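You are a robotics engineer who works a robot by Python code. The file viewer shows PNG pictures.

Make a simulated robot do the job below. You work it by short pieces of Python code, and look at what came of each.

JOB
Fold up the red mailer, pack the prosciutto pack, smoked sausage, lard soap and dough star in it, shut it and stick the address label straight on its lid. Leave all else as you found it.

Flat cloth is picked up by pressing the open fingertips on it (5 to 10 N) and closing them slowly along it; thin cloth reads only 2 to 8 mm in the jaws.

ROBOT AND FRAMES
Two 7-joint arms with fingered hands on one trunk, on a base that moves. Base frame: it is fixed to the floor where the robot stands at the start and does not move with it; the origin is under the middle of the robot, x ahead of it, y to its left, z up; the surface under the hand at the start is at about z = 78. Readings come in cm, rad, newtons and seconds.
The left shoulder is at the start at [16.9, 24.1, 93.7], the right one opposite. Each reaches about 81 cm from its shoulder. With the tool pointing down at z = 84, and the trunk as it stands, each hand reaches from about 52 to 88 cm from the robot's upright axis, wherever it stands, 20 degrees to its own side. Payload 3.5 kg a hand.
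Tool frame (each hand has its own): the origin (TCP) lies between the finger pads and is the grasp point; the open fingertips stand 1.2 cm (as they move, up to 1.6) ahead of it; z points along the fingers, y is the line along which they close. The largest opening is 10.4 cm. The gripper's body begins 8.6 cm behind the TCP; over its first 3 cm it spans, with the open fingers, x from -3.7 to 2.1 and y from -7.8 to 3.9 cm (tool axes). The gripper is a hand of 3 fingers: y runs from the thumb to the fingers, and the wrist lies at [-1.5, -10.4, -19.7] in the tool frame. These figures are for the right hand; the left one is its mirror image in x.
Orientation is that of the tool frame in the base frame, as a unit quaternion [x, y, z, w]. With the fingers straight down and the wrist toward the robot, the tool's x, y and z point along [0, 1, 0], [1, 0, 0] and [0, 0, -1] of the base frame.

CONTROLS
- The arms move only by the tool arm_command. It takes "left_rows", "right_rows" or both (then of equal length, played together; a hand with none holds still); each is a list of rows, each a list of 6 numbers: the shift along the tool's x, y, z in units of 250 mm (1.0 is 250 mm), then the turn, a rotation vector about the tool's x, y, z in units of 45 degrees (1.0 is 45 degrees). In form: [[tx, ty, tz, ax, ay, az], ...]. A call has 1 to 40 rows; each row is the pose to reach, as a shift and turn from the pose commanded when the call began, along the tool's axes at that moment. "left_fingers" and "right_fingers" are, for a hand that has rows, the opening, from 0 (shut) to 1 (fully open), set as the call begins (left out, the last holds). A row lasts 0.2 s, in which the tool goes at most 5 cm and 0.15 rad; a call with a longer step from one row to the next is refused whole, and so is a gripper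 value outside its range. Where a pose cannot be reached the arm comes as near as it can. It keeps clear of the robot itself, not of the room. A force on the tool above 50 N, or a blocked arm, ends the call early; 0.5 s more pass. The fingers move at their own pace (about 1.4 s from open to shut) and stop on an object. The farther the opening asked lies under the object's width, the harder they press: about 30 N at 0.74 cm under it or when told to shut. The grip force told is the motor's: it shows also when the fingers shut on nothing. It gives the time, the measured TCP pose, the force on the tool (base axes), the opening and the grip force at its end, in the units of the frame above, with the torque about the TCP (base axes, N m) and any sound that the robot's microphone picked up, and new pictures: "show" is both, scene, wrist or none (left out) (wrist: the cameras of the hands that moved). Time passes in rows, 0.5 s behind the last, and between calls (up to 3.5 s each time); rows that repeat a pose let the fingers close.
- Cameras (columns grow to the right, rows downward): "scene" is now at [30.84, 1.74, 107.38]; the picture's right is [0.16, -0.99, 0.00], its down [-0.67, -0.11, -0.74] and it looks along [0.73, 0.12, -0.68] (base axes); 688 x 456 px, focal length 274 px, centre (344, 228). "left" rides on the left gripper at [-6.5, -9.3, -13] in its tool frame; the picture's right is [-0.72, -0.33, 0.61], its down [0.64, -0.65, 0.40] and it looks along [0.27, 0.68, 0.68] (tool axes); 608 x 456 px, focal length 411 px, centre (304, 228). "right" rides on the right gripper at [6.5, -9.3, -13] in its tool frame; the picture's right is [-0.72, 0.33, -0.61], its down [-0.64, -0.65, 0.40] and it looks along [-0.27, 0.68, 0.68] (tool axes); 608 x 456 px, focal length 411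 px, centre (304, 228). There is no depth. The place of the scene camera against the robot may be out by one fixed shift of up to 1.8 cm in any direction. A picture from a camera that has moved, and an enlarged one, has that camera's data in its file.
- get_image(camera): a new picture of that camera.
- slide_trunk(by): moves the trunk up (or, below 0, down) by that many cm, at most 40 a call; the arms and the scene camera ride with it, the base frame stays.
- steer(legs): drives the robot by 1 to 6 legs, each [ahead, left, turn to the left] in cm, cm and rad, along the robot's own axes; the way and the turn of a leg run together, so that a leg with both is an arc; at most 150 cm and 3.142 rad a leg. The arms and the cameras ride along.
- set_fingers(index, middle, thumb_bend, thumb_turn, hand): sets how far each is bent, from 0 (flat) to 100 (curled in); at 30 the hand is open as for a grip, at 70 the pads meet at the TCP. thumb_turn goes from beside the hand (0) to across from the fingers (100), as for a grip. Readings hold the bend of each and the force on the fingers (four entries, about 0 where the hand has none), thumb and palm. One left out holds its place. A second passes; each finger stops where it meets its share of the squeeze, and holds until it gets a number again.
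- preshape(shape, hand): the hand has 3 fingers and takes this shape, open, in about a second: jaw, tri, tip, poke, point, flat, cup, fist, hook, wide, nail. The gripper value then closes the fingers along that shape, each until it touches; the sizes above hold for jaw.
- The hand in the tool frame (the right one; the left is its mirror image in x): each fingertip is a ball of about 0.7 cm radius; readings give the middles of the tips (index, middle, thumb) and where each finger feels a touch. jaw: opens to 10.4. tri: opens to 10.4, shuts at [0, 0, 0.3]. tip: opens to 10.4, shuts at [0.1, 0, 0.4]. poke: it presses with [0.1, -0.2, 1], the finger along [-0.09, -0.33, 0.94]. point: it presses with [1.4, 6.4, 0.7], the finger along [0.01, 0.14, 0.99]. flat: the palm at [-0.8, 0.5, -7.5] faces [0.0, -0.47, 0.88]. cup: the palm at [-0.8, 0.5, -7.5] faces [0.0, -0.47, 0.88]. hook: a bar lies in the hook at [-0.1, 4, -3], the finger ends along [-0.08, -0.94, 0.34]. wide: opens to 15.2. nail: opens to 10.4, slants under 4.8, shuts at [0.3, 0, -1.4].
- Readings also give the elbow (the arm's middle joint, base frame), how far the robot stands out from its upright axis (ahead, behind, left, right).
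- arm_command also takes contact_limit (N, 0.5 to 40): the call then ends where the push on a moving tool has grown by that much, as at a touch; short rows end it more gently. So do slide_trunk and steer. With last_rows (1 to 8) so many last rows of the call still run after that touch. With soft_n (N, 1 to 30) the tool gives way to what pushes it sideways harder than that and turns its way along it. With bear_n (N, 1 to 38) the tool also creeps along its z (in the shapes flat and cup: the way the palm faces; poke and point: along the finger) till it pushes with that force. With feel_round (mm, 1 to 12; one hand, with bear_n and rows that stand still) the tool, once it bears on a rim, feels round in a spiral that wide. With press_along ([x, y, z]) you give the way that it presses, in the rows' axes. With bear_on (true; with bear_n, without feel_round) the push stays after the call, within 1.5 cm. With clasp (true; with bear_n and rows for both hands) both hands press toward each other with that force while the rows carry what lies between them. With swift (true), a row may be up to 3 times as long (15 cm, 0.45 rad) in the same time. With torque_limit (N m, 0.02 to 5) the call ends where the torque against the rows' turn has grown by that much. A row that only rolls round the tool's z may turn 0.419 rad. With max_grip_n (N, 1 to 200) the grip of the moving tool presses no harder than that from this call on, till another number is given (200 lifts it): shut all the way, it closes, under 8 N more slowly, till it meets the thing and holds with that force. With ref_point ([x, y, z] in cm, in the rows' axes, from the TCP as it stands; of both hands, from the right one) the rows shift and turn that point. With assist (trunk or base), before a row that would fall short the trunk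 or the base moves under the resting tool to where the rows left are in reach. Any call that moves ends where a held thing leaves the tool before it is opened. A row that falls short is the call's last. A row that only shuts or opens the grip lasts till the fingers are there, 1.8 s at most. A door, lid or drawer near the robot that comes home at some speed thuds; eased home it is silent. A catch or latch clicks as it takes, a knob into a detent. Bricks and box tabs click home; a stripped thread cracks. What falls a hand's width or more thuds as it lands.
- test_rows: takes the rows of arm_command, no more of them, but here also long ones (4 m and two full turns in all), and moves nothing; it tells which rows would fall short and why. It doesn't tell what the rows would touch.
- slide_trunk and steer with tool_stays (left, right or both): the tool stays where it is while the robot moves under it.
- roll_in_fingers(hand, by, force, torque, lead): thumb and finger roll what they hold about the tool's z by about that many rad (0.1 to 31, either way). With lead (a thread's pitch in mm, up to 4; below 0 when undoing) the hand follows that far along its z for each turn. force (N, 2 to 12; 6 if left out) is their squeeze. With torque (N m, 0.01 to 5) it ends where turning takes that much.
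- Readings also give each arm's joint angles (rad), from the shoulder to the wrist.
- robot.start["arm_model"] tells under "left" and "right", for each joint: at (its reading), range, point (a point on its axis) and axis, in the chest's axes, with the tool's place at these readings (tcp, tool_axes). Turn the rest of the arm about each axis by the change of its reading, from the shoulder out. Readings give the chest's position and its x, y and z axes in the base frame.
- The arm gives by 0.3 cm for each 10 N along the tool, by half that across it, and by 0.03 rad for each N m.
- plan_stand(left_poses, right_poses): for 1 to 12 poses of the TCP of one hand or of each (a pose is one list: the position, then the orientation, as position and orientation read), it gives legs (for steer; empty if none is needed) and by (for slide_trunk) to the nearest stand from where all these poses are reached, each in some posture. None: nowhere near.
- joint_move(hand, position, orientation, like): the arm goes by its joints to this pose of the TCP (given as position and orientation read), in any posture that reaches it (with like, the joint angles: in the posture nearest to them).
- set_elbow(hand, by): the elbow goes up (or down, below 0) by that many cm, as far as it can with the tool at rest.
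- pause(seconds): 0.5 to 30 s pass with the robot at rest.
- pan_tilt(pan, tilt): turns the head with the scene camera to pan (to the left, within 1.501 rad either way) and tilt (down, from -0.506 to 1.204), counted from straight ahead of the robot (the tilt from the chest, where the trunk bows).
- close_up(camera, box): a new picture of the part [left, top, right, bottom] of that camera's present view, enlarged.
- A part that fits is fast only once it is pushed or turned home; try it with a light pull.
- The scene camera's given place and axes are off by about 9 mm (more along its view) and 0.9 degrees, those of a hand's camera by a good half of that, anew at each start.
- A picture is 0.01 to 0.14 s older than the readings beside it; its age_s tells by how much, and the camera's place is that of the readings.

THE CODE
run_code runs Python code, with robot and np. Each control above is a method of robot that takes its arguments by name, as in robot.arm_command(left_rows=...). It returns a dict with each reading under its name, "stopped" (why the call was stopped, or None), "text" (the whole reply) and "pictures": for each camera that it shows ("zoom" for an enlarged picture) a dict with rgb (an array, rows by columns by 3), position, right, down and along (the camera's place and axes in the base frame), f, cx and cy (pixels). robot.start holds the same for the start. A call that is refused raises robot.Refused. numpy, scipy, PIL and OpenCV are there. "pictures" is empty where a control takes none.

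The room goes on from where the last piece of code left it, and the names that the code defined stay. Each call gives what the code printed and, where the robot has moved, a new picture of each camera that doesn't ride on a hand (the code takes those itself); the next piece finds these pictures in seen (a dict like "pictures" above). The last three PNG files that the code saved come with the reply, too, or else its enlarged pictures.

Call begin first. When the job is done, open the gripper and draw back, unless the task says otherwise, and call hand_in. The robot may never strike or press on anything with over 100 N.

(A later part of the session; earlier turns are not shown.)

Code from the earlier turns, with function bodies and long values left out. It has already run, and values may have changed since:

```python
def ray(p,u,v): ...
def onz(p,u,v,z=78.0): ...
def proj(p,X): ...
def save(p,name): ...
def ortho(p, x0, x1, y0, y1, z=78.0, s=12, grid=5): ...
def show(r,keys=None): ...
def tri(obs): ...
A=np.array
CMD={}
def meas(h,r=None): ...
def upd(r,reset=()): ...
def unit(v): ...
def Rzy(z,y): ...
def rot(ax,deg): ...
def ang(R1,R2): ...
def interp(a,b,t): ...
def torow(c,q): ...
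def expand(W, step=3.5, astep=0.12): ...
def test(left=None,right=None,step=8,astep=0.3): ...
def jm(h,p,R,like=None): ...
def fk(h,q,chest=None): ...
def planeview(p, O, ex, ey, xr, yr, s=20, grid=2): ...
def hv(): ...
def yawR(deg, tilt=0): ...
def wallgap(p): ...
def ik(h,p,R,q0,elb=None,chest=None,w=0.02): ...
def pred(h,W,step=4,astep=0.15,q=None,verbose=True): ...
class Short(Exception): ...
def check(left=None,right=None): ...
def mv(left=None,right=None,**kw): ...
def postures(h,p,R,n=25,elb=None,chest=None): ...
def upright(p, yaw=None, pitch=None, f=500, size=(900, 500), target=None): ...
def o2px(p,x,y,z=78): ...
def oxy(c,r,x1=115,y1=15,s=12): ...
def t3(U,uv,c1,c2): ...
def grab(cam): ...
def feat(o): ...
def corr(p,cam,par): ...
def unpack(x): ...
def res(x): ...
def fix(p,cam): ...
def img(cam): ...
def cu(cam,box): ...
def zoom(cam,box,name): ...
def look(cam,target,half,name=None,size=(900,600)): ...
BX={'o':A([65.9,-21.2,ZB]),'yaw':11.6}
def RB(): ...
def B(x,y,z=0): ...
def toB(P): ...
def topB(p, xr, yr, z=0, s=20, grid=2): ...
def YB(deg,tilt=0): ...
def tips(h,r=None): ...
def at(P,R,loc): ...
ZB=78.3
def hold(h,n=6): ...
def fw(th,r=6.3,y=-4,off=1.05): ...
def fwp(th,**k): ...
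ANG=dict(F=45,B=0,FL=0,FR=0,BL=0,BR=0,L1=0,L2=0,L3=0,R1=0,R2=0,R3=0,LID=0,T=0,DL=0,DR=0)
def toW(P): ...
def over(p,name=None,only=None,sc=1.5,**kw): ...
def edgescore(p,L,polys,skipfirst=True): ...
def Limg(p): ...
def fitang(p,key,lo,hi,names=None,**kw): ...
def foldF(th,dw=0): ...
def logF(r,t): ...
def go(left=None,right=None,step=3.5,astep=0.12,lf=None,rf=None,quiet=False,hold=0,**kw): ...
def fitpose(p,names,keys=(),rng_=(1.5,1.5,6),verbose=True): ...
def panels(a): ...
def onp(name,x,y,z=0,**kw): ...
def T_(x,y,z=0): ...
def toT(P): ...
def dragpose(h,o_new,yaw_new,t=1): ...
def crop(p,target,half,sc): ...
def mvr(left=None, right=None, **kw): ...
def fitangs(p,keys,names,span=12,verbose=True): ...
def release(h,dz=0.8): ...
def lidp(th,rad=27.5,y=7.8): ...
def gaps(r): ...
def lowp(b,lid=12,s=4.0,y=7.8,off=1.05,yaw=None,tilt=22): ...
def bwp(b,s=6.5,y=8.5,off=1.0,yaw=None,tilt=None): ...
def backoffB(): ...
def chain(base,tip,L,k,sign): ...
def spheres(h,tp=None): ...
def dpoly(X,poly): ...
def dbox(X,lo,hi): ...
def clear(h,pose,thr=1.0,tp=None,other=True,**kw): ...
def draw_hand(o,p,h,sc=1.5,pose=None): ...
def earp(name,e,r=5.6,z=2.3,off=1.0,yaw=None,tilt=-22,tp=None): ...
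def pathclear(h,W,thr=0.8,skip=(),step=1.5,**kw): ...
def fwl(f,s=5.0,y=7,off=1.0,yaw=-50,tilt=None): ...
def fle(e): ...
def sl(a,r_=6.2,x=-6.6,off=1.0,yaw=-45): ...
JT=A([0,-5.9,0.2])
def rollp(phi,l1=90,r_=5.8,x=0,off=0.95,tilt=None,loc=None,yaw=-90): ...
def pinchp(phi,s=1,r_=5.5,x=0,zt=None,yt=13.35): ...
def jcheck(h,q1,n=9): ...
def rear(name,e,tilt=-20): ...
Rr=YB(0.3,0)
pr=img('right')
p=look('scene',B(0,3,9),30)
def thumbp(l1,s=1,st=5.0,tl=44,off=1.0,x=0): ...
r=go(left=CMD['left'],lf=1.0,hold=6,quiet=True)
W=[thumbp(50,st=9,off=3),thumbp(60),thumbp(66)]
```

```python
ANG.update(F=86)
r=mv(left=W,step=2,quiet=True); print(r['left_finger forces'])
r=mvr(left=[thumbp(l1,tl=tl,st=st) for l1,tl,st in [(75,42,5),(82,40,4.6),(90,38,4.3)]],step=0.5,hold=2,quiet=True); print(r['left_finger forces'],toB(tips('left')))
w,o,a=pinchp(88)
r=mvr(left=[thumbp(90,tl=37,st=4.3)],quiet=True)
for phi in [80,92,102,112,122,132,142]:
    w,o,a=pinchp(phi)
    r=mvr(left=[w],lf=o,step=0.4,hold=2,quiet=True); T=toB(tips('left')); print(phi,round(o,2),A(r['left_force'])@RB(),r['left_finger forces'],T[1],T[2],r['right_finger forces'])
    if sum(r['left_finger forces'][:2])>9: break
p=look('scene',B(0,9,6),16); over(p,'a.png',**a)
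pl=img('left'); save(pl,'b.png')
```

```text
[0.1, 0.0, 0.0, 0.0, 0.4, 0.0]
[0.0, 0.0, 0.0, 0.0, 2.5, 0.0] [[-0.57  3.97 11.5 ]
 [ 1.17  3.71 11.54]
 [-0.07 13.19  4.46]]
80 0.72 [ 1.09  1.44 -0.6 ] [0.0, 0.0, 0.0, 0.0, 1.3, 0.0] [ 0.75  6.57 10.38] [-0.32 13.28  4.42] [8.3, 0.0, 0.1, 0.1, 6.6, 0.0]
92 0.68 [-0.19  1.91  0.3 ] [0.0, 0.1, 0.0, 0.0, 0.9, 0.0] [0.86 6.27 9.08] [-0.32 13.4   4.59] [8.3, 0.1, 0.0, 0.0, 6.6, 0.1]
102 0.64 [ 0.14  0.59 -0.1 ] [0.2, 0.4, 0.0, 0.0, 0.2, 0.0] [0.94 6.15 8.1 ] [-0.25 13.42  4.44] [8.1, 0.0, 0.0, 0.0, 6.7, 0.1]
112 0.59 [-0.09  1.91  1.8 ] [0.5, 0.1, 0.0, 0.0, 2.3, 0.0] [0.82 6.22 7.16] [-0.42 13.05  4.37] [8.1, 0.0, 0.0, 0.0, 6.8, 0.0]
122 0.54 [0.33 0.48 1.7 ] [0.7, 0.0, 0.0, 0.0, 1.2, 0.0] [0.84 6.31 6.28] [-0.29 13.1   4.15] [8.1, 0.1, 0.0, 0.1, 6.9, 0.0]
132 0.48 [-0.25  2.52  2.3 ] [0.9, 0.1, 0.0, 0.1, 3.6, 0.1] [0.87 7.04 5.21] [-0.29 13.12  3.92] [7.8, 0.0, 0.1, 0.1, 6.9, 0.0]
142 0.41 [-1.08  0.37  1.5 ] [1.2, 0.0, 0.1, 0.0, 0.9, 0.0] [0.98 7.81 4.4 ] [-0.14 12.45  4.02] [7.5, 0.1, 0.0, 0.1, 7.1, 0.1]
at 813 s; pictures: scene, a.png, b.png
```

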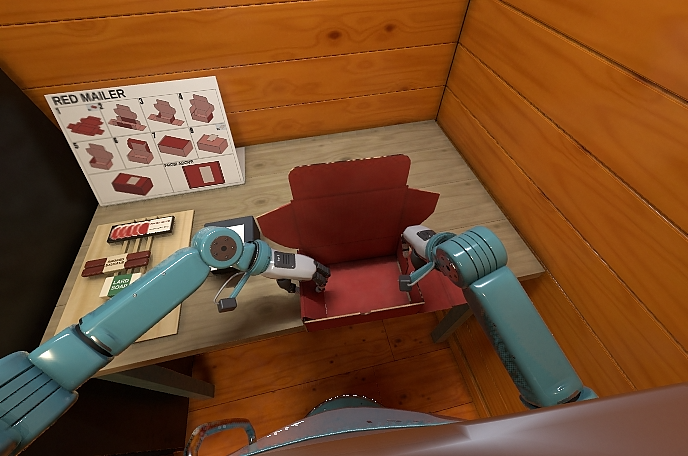

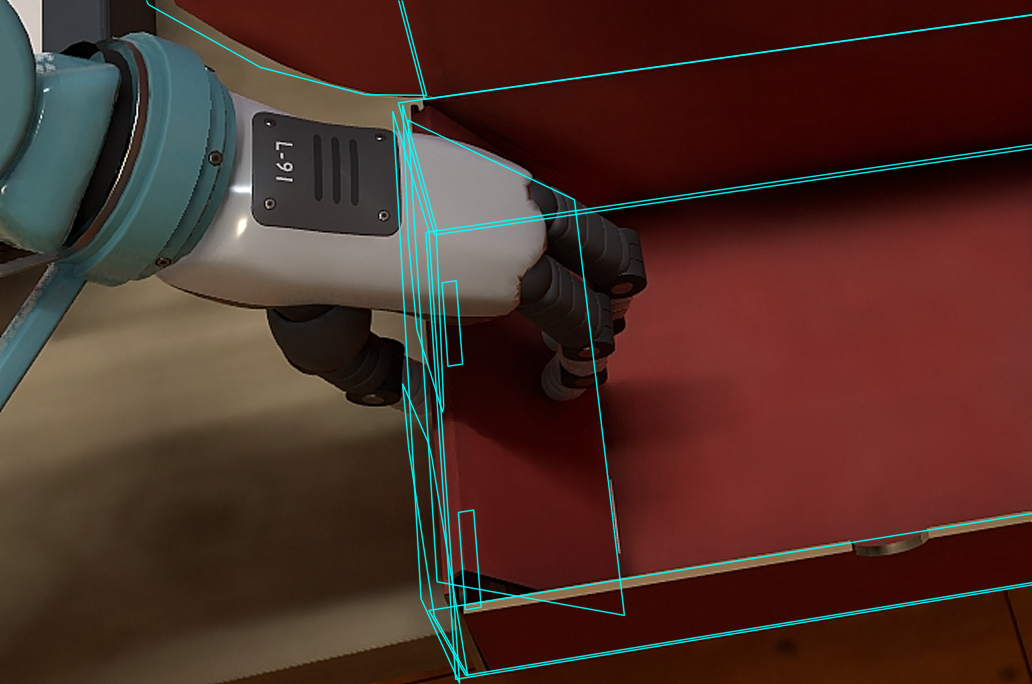

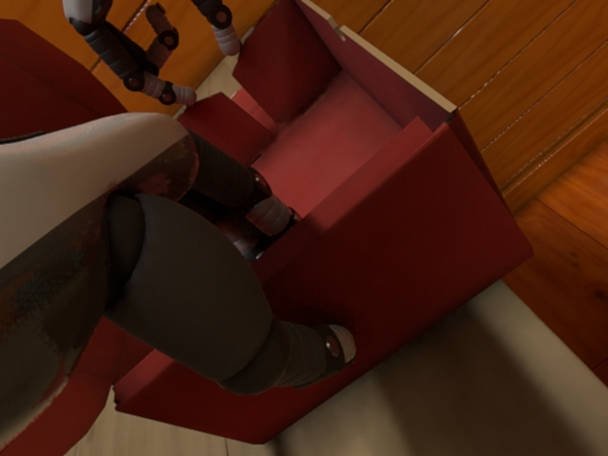

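```python
BX['o']=B(0,-0.35)
for phi in [152,162,170]:
    w,o,a=pinchp(phi,yt=13.45)
    r=mvr(left=[w],lf=o,step=0.4,hold=2,quiet=True); T=toB(tips('left')); print(phi,round(o,2),A(r['left_force'])@RB(),r['left_finger forces'],T[1],T[2],r['right_finger forces'])
    print([l for l in r['text'].split('\n') if 'sound' in l or 'click' in l])
    if sum(r['left_finger forces'][:2])>12: break
w,o,a=pinchp(180,yt=13.3)
r=mvr(left=[w],lf=0.0,max_grip_n=12,step=0.3,hold=6); print(toB(tips('left')))
p=look('scene',B(0,9,6),16); over(p,'a.png',**a)
pr=img('right'); save(pr,'b.png')
```

```text
152 0.35 [-0.11 -0.09  0.8 ] [1.0, 0.3, 0.0, 0.1, 0.0, 0.1] [0.89 8.11 3.61] [-0.21 12.92  3.6 ] [7.4, 0.1, 0.0, 0.0, 7.1, 0.1]
[]
162 0.27 [-0.11  1.51  0.  ] [1.8, 0.1, 0.0, 0.0, 3.2, 0.0] [0.81 9.02 3.23] [-0.32 12.56  3.54] [7.4, 0.1, 0.1, 0.0, 6.7, 0.1]
[]
170 0.2 [ 0.12 -1.41  1.5 ] [0.9, 0.4, 0.0, 0.0, 0.7, 0.1] [0.79 9.54 2.9 ] [-0.4  12.8   3.36] [7.5, 0.0, 0.0, 0.0, 6.9, 0.0]
[]
L p=[57.16  2.55 81.55] F=[1.7 2.1 2.4] w=1.42 ff=[5.  1.4 0.1 0.  7.5 0. ] elb=[ 39.37  29.47 105.61]
R p=[ 58.83 -21.14  86.74] F=[ 0.3  0.3 13.2] w=4.36 ff=[7.9 0.  0.  0.  6.8 0. ] elb=[ 24.05 -33.77  98.43]
left joints allow a turn about the tool's z of: [1.571, -1.92]
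stops so far: 1
[[-0.75 10.76  2.74]
 [ 0.91 10.64  2.67]
 [-0.19 12.67  3.29]]
at 819 s; pictures: scene, a.png, b.png
```

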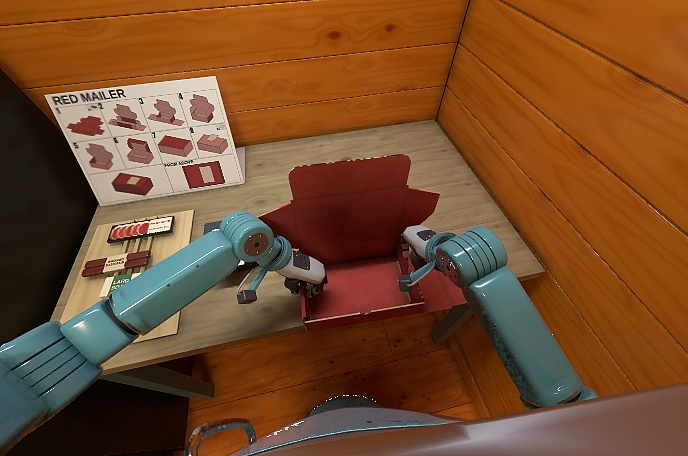

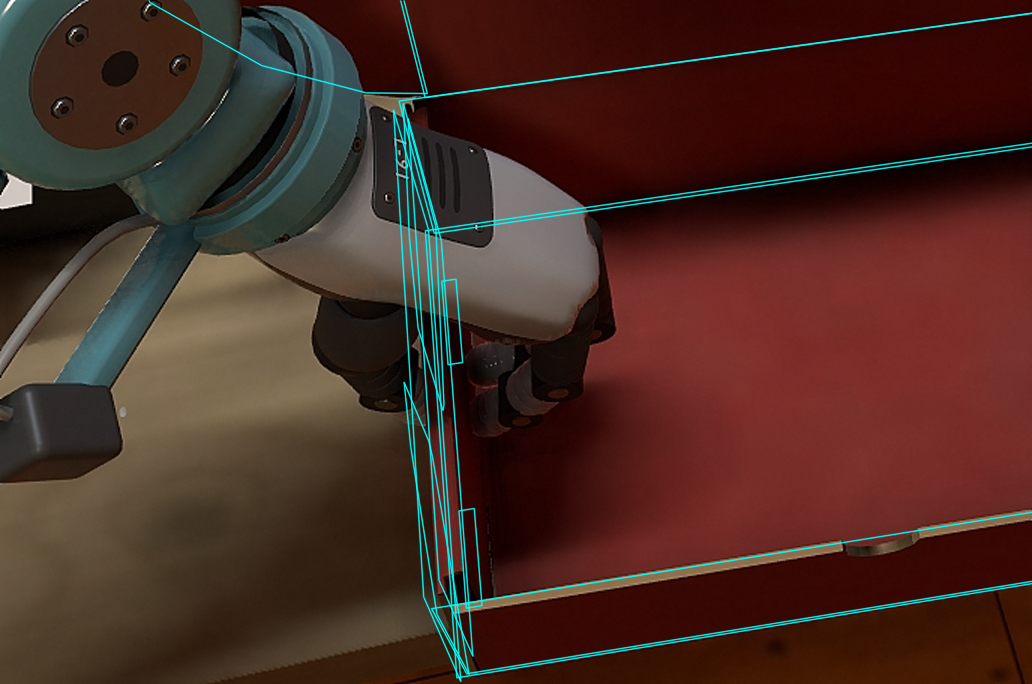

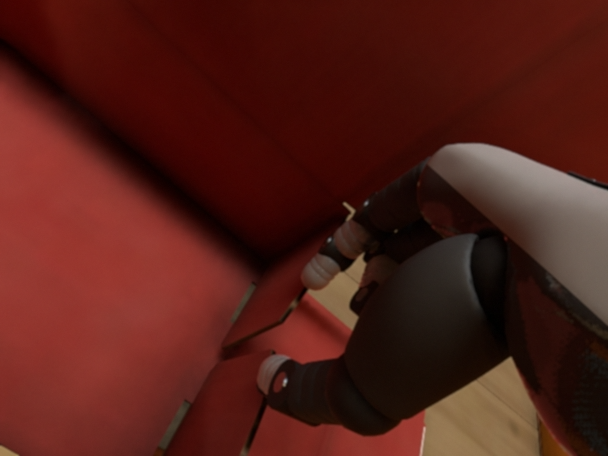

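```python
r=go(left=CMD['left'],hold=4); print(toB(tips('left')),r['left_gripper_force'],r['left_bend'])
p=look('scene',B(-3,11,2),6,'a.png')
pl=img('left'); save(pl,'b.png')
```

```text
L p=[57.15  2.55 81.55] F=[1.5 2.2 1.9] w=1.42 ff=[4.8 1.2 0.1 0.  7.5 0. ] elb=[ 39.37  29.47 105.61]
R p=[ 58.83 -21.14  86.74] F=[ 0.2  0.1 12.2] w=4.36 ff=[7.8 0.  0.1 0.1 6.7 0. ] elb=[ 24.05 -33.77  98.43]
left joints allow a turn about the tool's z of: [1.571, -1.92]
stops so far: 1
[[-0.76 10.76  2.74]
 [ 0.9  10.64  2.67]
 [-0.2  12.67  3.29]] 11.4 [67.0, 66.0, 65.0, 100.0]
at 820 s; pictures: scene, a.png, b.png
```

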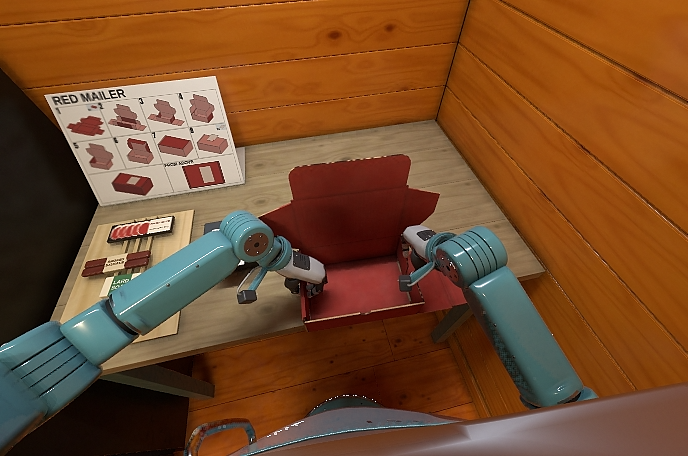

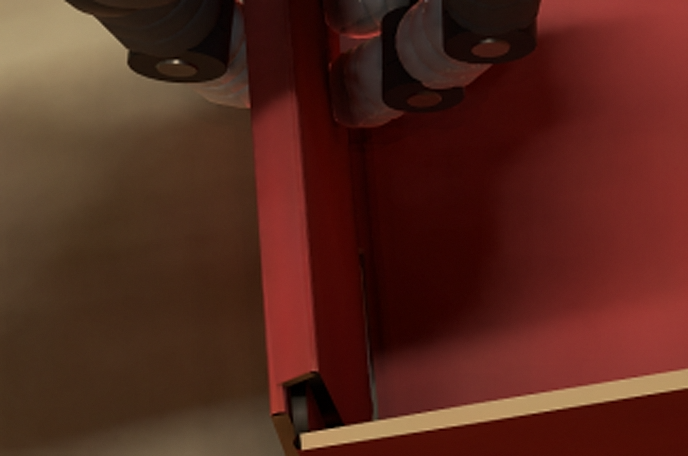

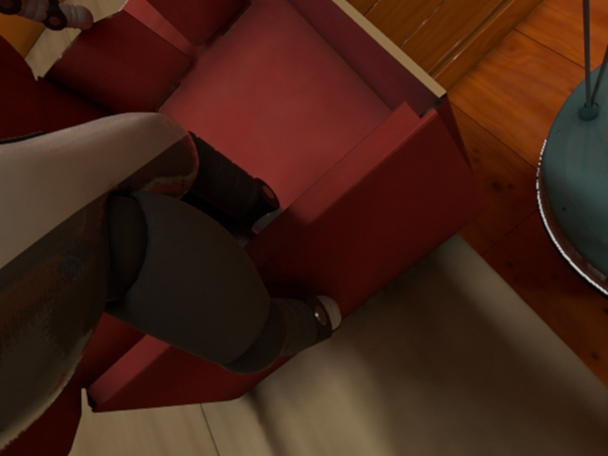

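```python
def snd(r): return [l for l in r['text'].split('\n') if 'sound' in l.lower() or 'click' in l.lower() or 'hear' in l.lower()]
r=go(left=CMD['left'],lf=0,max_grip_n=22,hold=4); print(toB(tips('left')),snd(r))
P0,R0=CMD['left']
for dz,dt in [(0.15,3),(0.3,6),(0.45,9)]:
    r=mvr(left=[(P0+[0,0,-dz],rot(RB()[:,0],dt)@R0)],step=0.15,astep=0.03,hold=2,quiet=True); print(A(r['left_force'])@RB(),r['left_finger forces'],toB(tips('left'))[:,2],snd(r))
    if snd(r) or r['left_force'][2]>12: break
p=look('scene',B(-4,11,3),6,'a.png')
```

```text
L p=[57.13  2.54 81.56] F=[-0.2  1.3  1.7] w=0.99 ff=[11.2  5.2  0.   0.1 17.7  0. ] elb=[ 39.37  29.47 105.61]
R p=[ 58.83 -21.15  86.74] F=[ 0.1 -0.3 12.1] w=4.36 ff=[7.6 0.1 0.  0.  6.9 0.1] elb=[ 24.03 -33.74  98.77]
left joints allow a turn about the tool's z of: [1.571, -1.92]
stops so far: 1
[[-0.76 10.87  2.76]
 [ 0.86 10.72  2.76]
 [-0.22 12.66  3.3 ]] []
[-1.41  1.59  6.  ] [12.0, 5.4, 0.1, 0.1, 18.9, 0.0] [2.7  2.69 3.36] []
[0.35 0.88 6.5 ] [12.6, 6.2, 0.1, 0.0, 19.4, 0.0] [2.64 2.63 3.28] []
[-0.83 -0.55  9.  ] [14.1, 8.9, 0.0, 0.0, 22.0, 0.1] [2.6  2.58 3.32] []
at 824 s; pictures: scene, a.png
```

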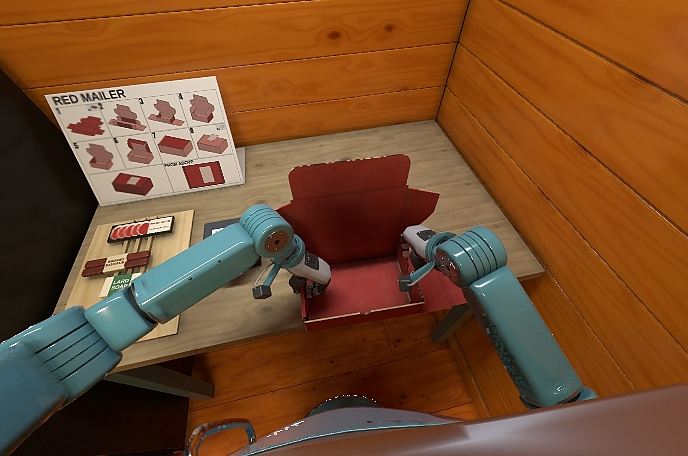

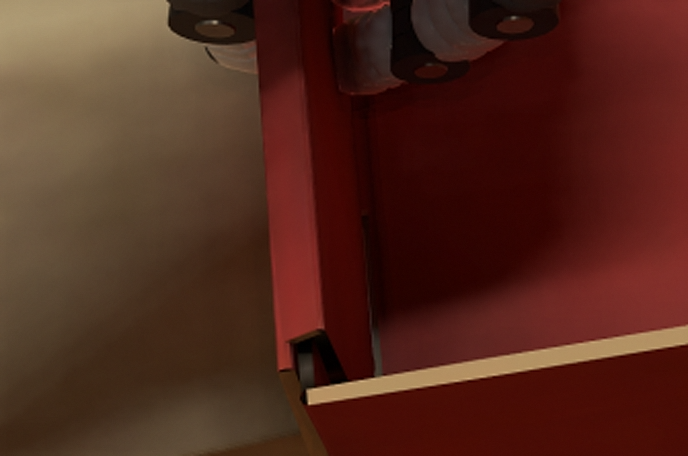

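```python
r=mvr(left=[(P0,R0)],step=0.2,astep=0.04,hold=2,quiet=True)
r=release('right',1.2)
r=mv(right=(B(-2,-10,15),YB(30,0)),quiet=True)
r=upd(robot.preshape(shape='jaw',hand='right'))
r=go(right=CMD['right'],rf=0.0,max_grip_n=8,hold=8,quiet=True); print(r['right_fingertips'])
p=look('scene',B(0,3,7),26); fitpose(p,['R1','R3','slotR1','slotR2'],rng_=(0.5,0.5,1.5)); fitangs(p,['F'],['F','FR'],span=6); fitangs(p,['B'],['BR'],span=6); ANG.update(L1=90,L2=60,L3=120); over(p,'a.png')
Rr=rot(RB()[:,1],-12)@YB(80,10)
PT=A(r['right_fingertips']).mean(0); print(PT)
for x in (-5,-6): print(clear('right',at(B(x,11.7,9.3),Rr,PT)))
W=[at(B(-6,4,15),Rr,PT),at(B(-5.7,11.7,11),Rr,PT)]; pred('right',W); print(check(right=W))
```

```text
STOPPED: stopped in row 5 (right hand): the held thing left the tool; the commanded pose is now the measured one
L p=[57.07  2.54 81.67] F=[ 0.1 -0.7 -0.7] w=0.98 ff=[12.   5.8  0.1  0.1 17.5  0.1] elb=[ 39.34  29.45 105.45]
R p=[ 58.79 -21.36  87.37] F=[ 0.2 -1.1 -0.2] w=5.3 ff=[0.  0.1 0.  0.  0.  0.1] elb=[ 24.18 -33.73  98.58]
right joints allow a turn about the tool's z of: [0.524, -4.189]
stops so far: 1
stopped in row 5 (right hand): the held thing left the tool; the commanded pose is now the measured one
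[[0.57, 4.46, 0.57], [-1.15, 0.12, 0.3], [0.19, 0.3, 0.04]]
fit [ 58.15 -10.21  78.3 ] 3.45 {} score 0.24
{'F': 87.2} score 0.27
{'B': 77.9} score 0.25
[-0.13  1.63  0.3 ]
{'L3': 'thumb3 0.8', 'other': 'middle1-palm 1.3'}
{'L3': 'thumb3 0.8', 'other': 'middle1-palm 2.3'}
right err 0.00 0.000 wall 21.6 q [ 0.17  0.27 -0.71  2.05  0.64 -1.12 -0.71] elb [ 29.45 -34.43  99.1 ] wrist [ 47.74 -14.51 106.27]
(True, 'every row is in reach\nright fingertips at the last pose, as now bent (base frame): [[51.4, 3.9, 89.4], [52.6, -0.5, 89.1], [51.2, -0.2, 89.2]]')
at 839 s; pictures: scene, a.png
```

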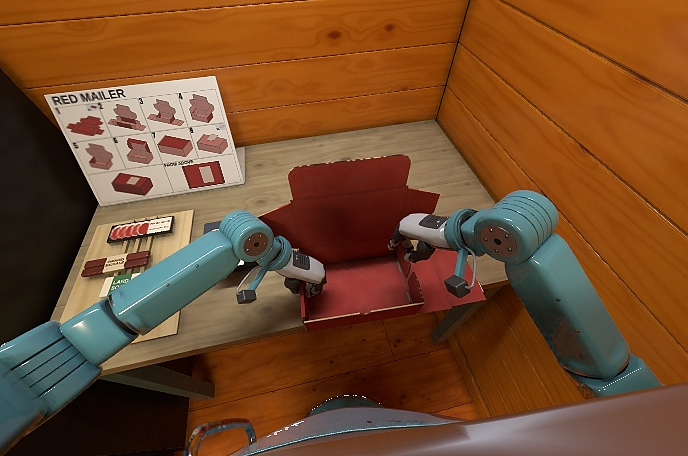

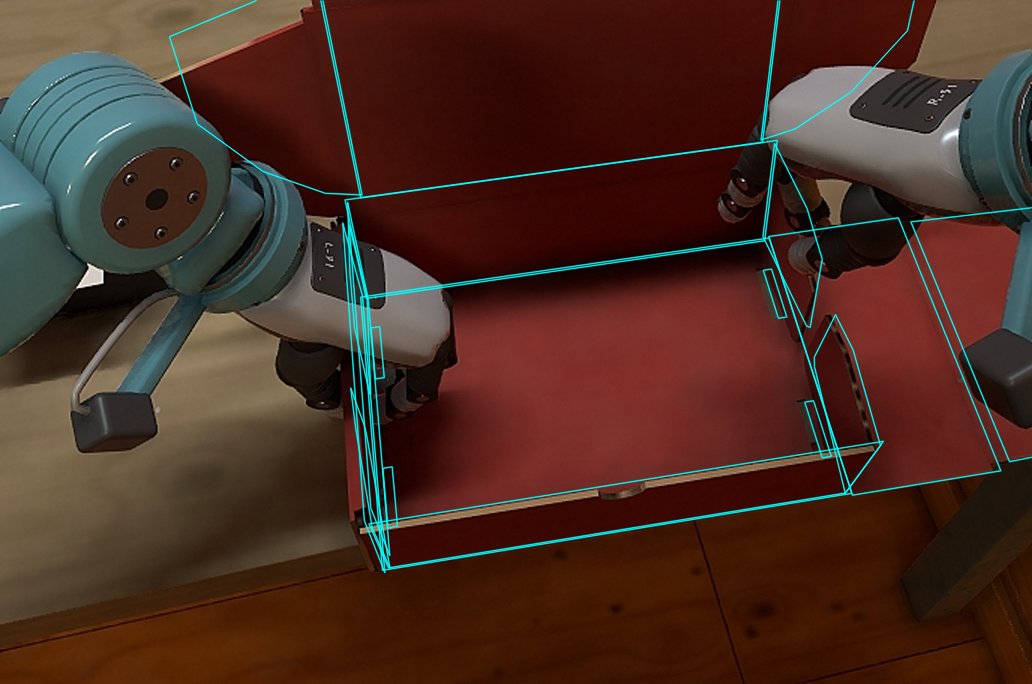

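```python
BX['o']=A([58.07,-9.54,ZB]); BX['yaw']=3.45; ANG.update(F=86,B=88,LID=2)
r=go(right=CMD['right'],rf=0.5,max_grip_n=200,hold=5,quiet=True)
r=go(right=CMD['right'],rf=0.06,hold=5,quiet=True); print(r['right_fingertips'])
p=look('scene',B(0,0,5),22); fitpose(p,['R1','slotR1','slotR2','FR','F'],rng_=(0.2,0.2,0.6)); over(p,'a.png')
PT=A(r['right_fingertips'][:2]).mean(0); print(PT,toB(tips('left')))
```

```text
[[0.64, 0.99, 0.32], [-1.05, 1.08, 0.38], [0.02, -1.1, 0.3]]
fit [57.93 -9.68 78.3 ] 3.86 {} score 0.35
[-0.21  1.04  0.35] [[-0.6  11.21  2.82]
 [ 1.03 11.09  2.86]
 [-0.08 13.    3.43]]
at 846 s; pictures: scene, a.png
```

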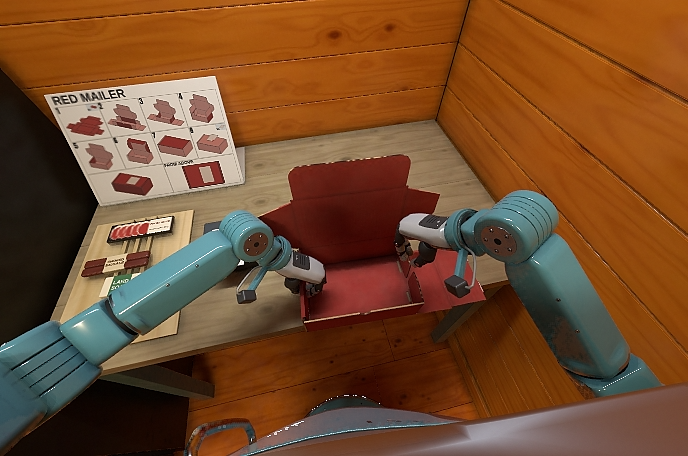

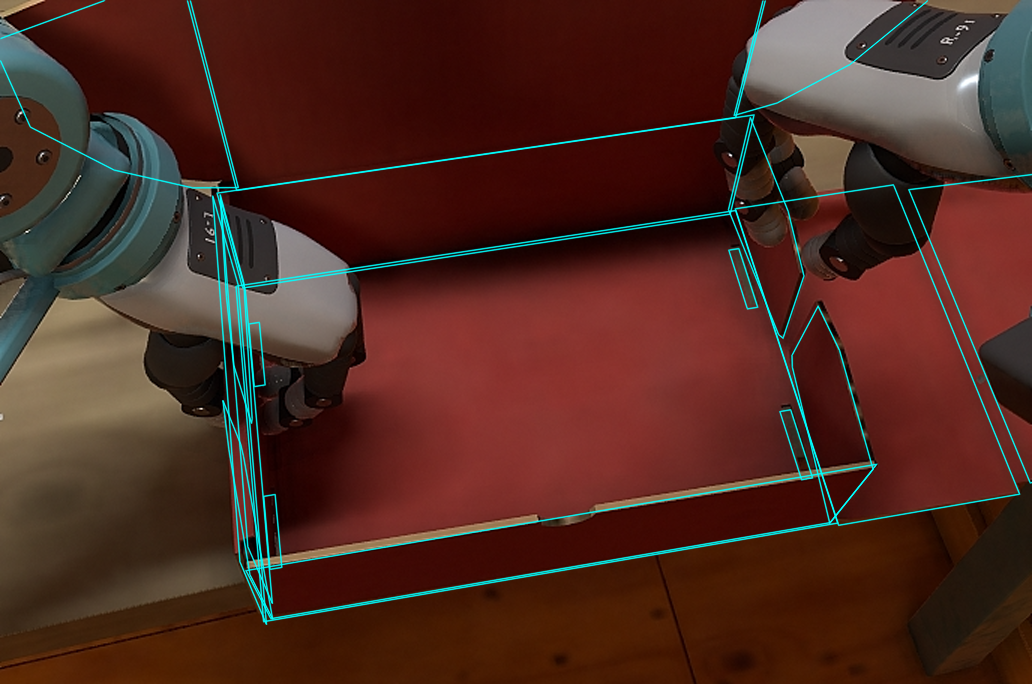

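```python
import inspect
p=img('scene'); save(p['rgb'],'s.png') if False else None
```

```text
at 846 s; pictures: none, as the robot has not moved
```

```python
p=img('scene'); over(p,'s.png')
look('scene',B(0,8,4),14,'z.png')
look('right',B(0,12,6),12,'r.png')
print(toB(CMD['left'][0]),toB(CMD['right'][0]))
```

```text
[ 0.09 12.44  3.07] [-1.92 -9.58 15.  ]
at 846 s; pictures: s.png, z.png, r.png
```

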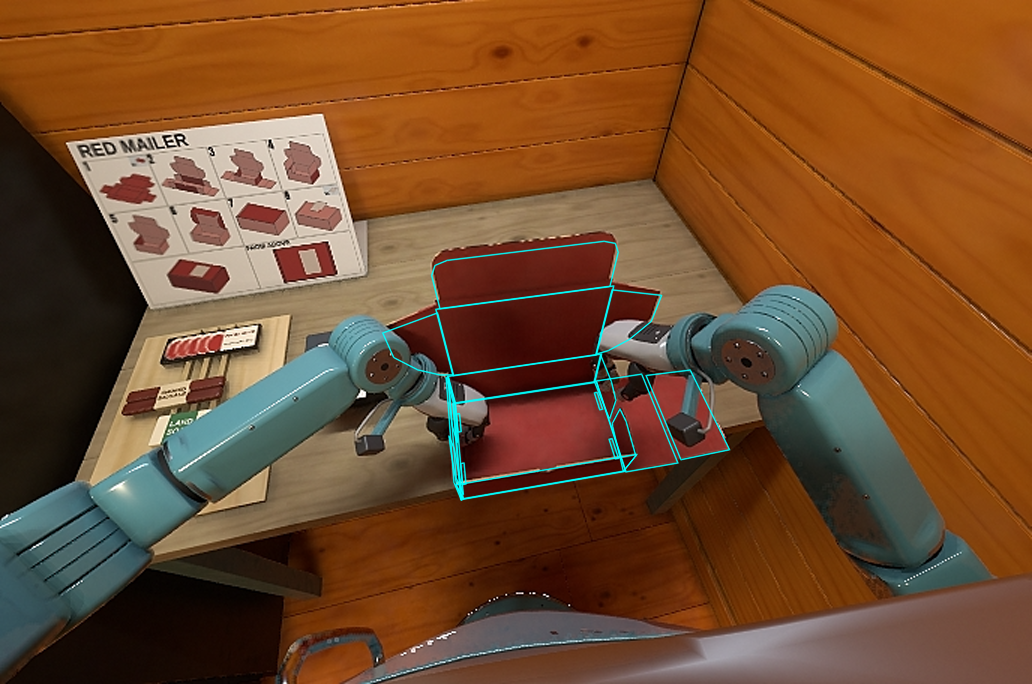

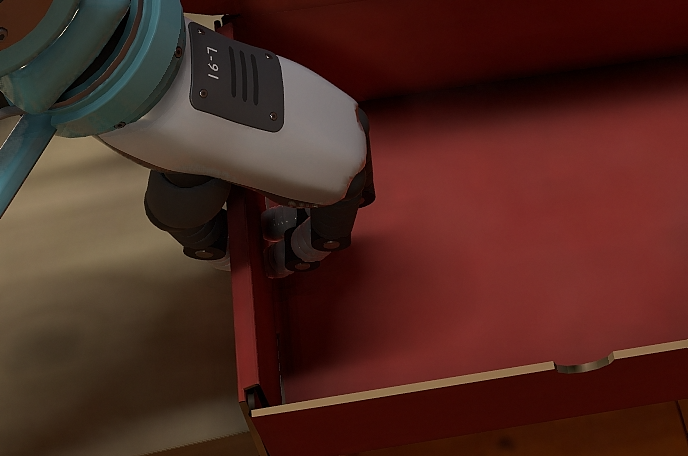

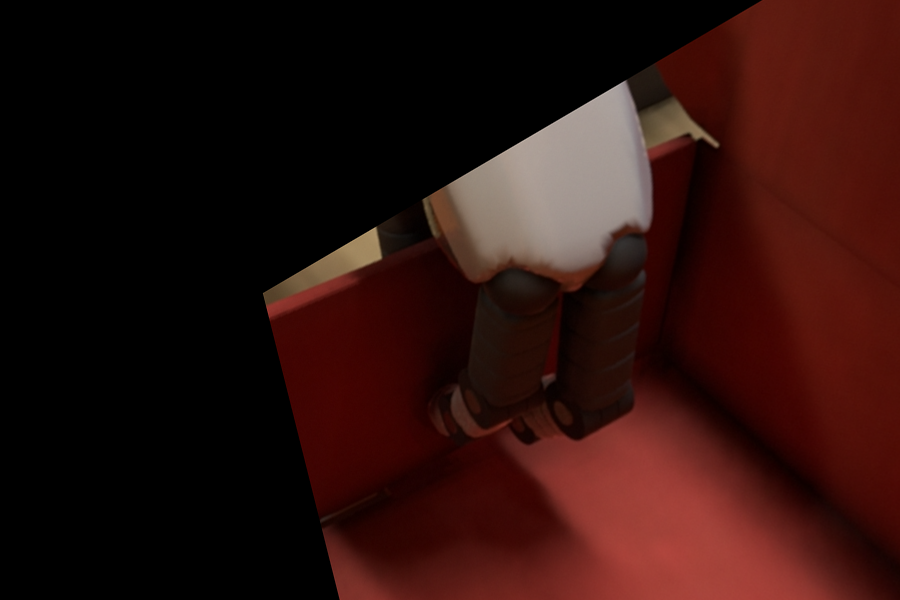

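```python
Rr=rot(RB()[:,1],-12)@YB(80,10)
W=[at(B(-6,4,15),Rr,PT),at(B(-5.6,11.8,11),Rr,PT)]
print(pathclear('right',W,thr=1.5))
r=mv(right=W,step=2.5)
print(toB(tips('right')), gaps(r))
look('scene',B(-3,11,7),9,'z.png')
p=img('right'); save(p,'r.png')
p=img('left'); save(p,'l.png')
```

```text
{'other': 'middle2-palm 1.8'}
L p=[57.07  2.51 81.66] F=[-0.5  0.3 -0.9] w=0.98 ff=[12.6  5.2  0.   0.1 18.3  0. ] elb=[ 39.34  29.45 105.45]
R p=[51.19  0.57 89.19] F=[ 0.1 -0.6  0.7] w=0.72 ff=[0.  0.  0.1 0.  0.1 0. ] elb=[ 29.65 -33.85  98.92]
right joints allow a turn about the tool's z of: [0.698, -2.793]
stops so far: 1
[[-6.45 11.81 10.66]
 [-4.79 11.62 10.96]
 [-6.12  9.67 10.37]] (np.float64(28.6), np.float64(46.5))
at 849 s; pictures: scene, z.png, r.png, l.png
```

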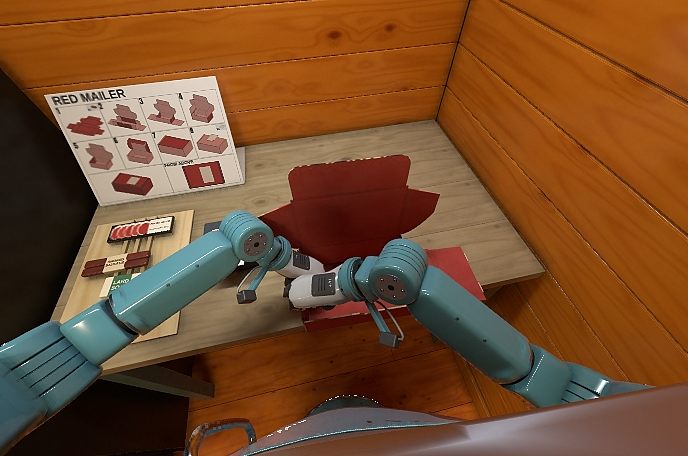

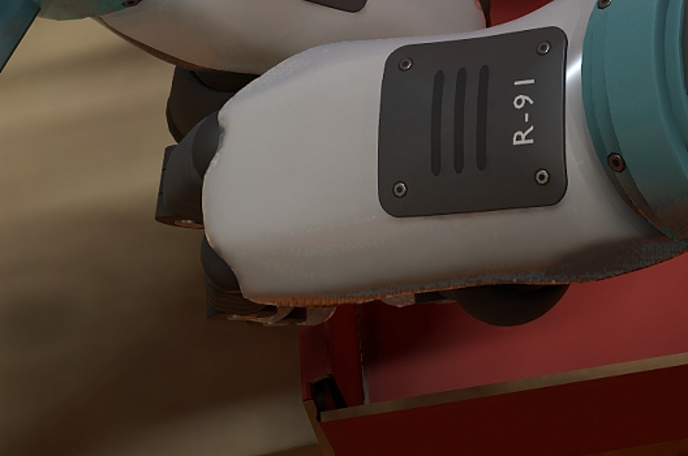

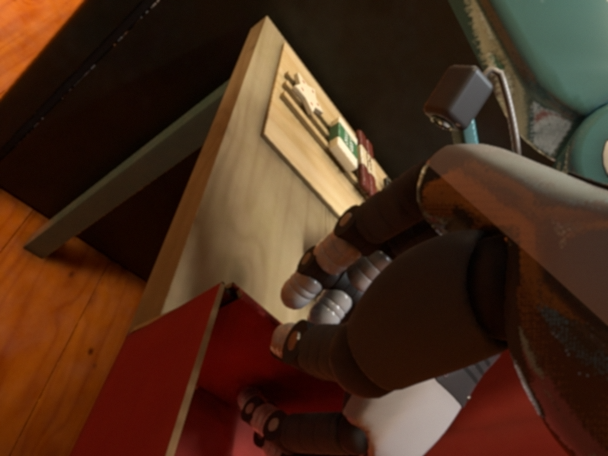

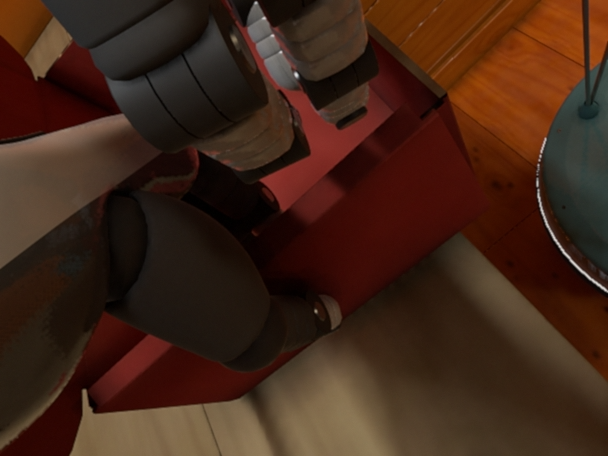

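```python
r=robot.arm_command(left_rows=[[0]*6]*4,max_grip_n=8,left_fingers=0.0); upd(r); show(r)
p0,R0=CMD['right']
r=go(right=(p0+[0,0,-2.2],R0),step=0.25,contact_limit=4); print(snd(r)); print(toB(tips('right')))
look('left',B(-5,12,8),6,'l.png')
```

```text
L p=[57.12  2.54 81.68] F=[-0.2 -0.5  0.3] w=1.13 ff=[3.5 1.9 0.  0.1 5.  0. ] elb=[ 39.34  29.45 105.45]
R p=[51.18  0.58 89.23] F=[-0.4  1.   0.6] w=0.72 ff=[0.  0.  0.  0.  0.  0.1] elb=[ 29.65 -33.85  98.92]
left joints allow a turn about the tool's z of: [1.571, -0.698]
stops so far: 1
STOPPED: stopped in row 9 (right hand): the force on the tool changed by as much as was asked; the commanded pose now lies on the row's line, as far along as the tool got
L p=[57.12  2.53 81.69] F=[ 1.1 -1.   0.3] w=0.99 ff=[3.7 2.2 0.  0.  5.2 0.1] elb=[ 39.34  29.45 105.45]
R p=[51.2   0.67 87.72] F=[0.1 0.4 2.1] w=0.69 ff=[1.3 0.  0.  0.  0.  0. ] elb=[ 29.58 -33.8   99.36]
right joints allow a turn about the tool's z of: [0.698, -2.793]
stops so far: 1
stopped in row 9 (right hand): the force on the tool changed by as much as was asked; the commanded pose now lies on the row's line, as far along as the tool got
[]
[[-6.43 11.91  9.19]
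 [-4.77 11.71  9.49]
 [-6.11  9.77  8.9 ]]
at 853 s; pictures: scene, l.png
```

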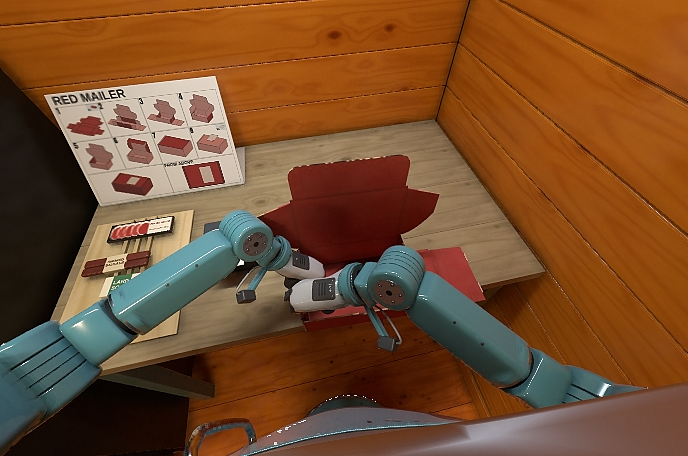

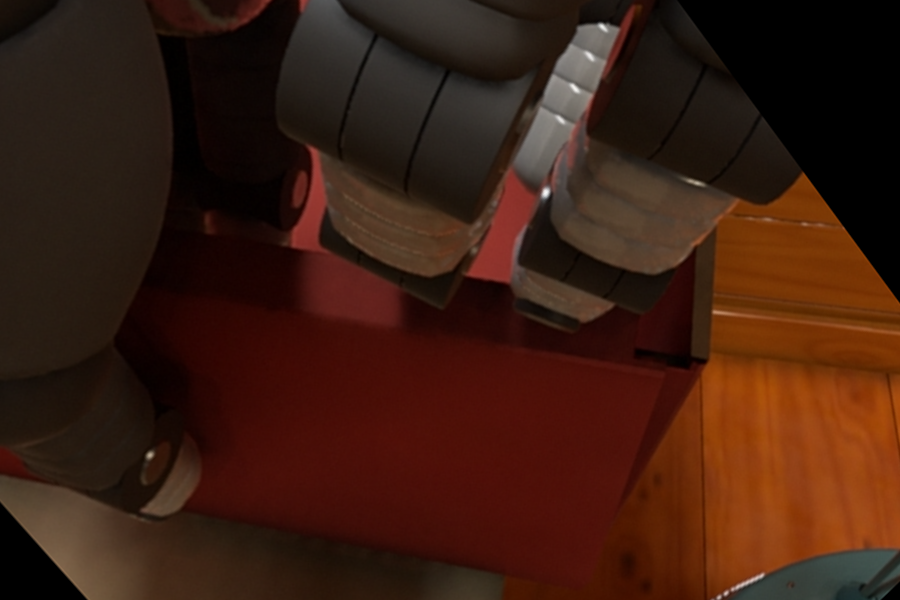

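```python
for k in range(7):
    p0,R0=CMD['right']
    r=go(right=(p0+[0,0,-0.15],R0),step=0.25,hold=1,quiet=True)
    print(k,toB(tips('right'))[:2].round(2).tolist(),r['right_force'],r['right_finger forces'],r['left_force'],r['left_width'],snd(r))
    if snd(r) or r['right_force'][2]>15: break
look('left',B(-5,12,7),7,'l.png')
```

```text
0 [[-6.31, 12.03, 9.19], [-4.82, 11.67, 9.44]] [-1.4, 0.2, 2.3] [3.1, 0.1, 0.0, 0.0, 0.0, 0.1] [0.8, -0.4, 0.1] 0.99 []
1 [[-6.33, 11.94, 9.12], [-4.73, 11.71, 9.47]] [1.2, 0.8, 3.3] [4.1, 0.0, 0.0, 0.1, 0.0, 0.0] [-0.3, -0.5, 0.6] 0.99 []
2 [[-6.35, 11.95, 9.13], [-4.75, 11.72, 9.49]] [0.2, 0.0, 7.9] [7.2, 0.0, 0.1, 0.1, 0.1, 0.1] [-0.6, -1.0, 0.5] 0.99 []
3 [[-6.32, 11.98, 9.15], [-4.72, 11.75, 9.5]] [-0.7, 0.5, 11.1] [10.1, 0.0, 0.0, 0.1, 0.1, 0.0] [1.2, -0.8, 0.4] 0.99 []
4 [[-6.26, 12.0, 9.04], [-4.78, 11.8, 9.35]] [-1.1, 1.5, 11.9] [11.4, 0.1, 0.1, 0.0, 0.0, 0.0] [1.9, -0.7, 0.2] 0.99 []
5 [[-6.35, 12.05, 8.98], [-4.75, 11.78, 9.35]] [-1.6, 1.2, 14.3] [13.9, 0.0, 0.0, 0.0, 0.0, 0.0] [1.8, -1.3, 0.5] 0.99 []
OFF (kept) right 0.95 cm 0.018 rad
6 [[-6.28, 12.1, 8.97], [-4.69, 11.86, 9.4]] [-0.5, 0.5, 16.3] [15.4, 0.0, 0.0, 0.1, 0.0, 0.1] [1.6, -0.2, -0.9] 0.99 []
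at 857 s; pictures: scene, l.png
```

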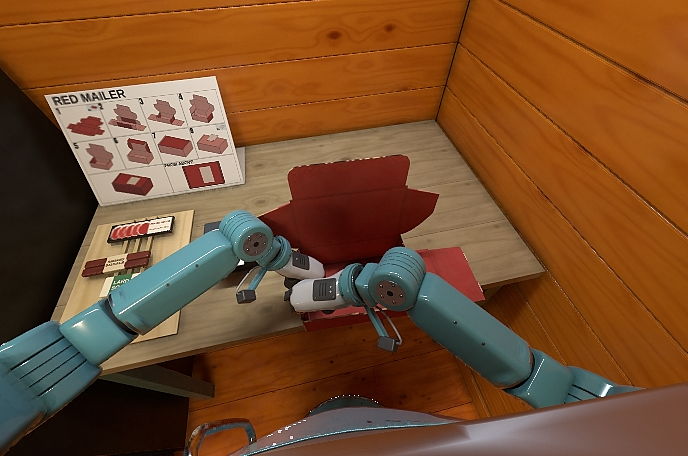

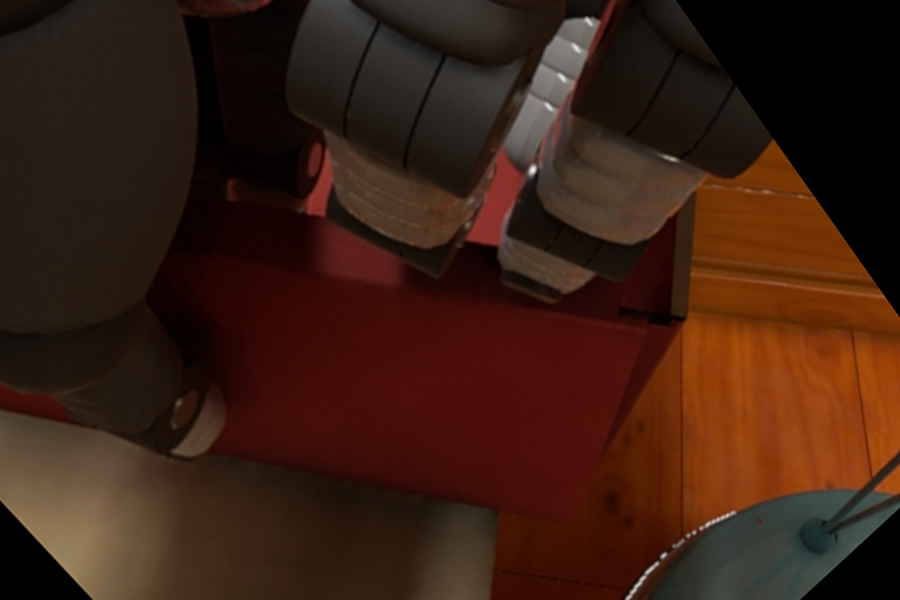

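```python
p=img('right'); print(toB(p['position'])); over(p,'r.png',only=['slotL1','slotL2','base','L3','L1','F'],sc=2,L2=90,L3=90)
u=look('right',B(0,11.5,0.5),7,'r2.png')
look('scene',B(-5,11,3),5,'z.png')
```

```text
[-16.86   0.15  18.61]
at 857 s; pictures: r.png, r2.png, z.png
```

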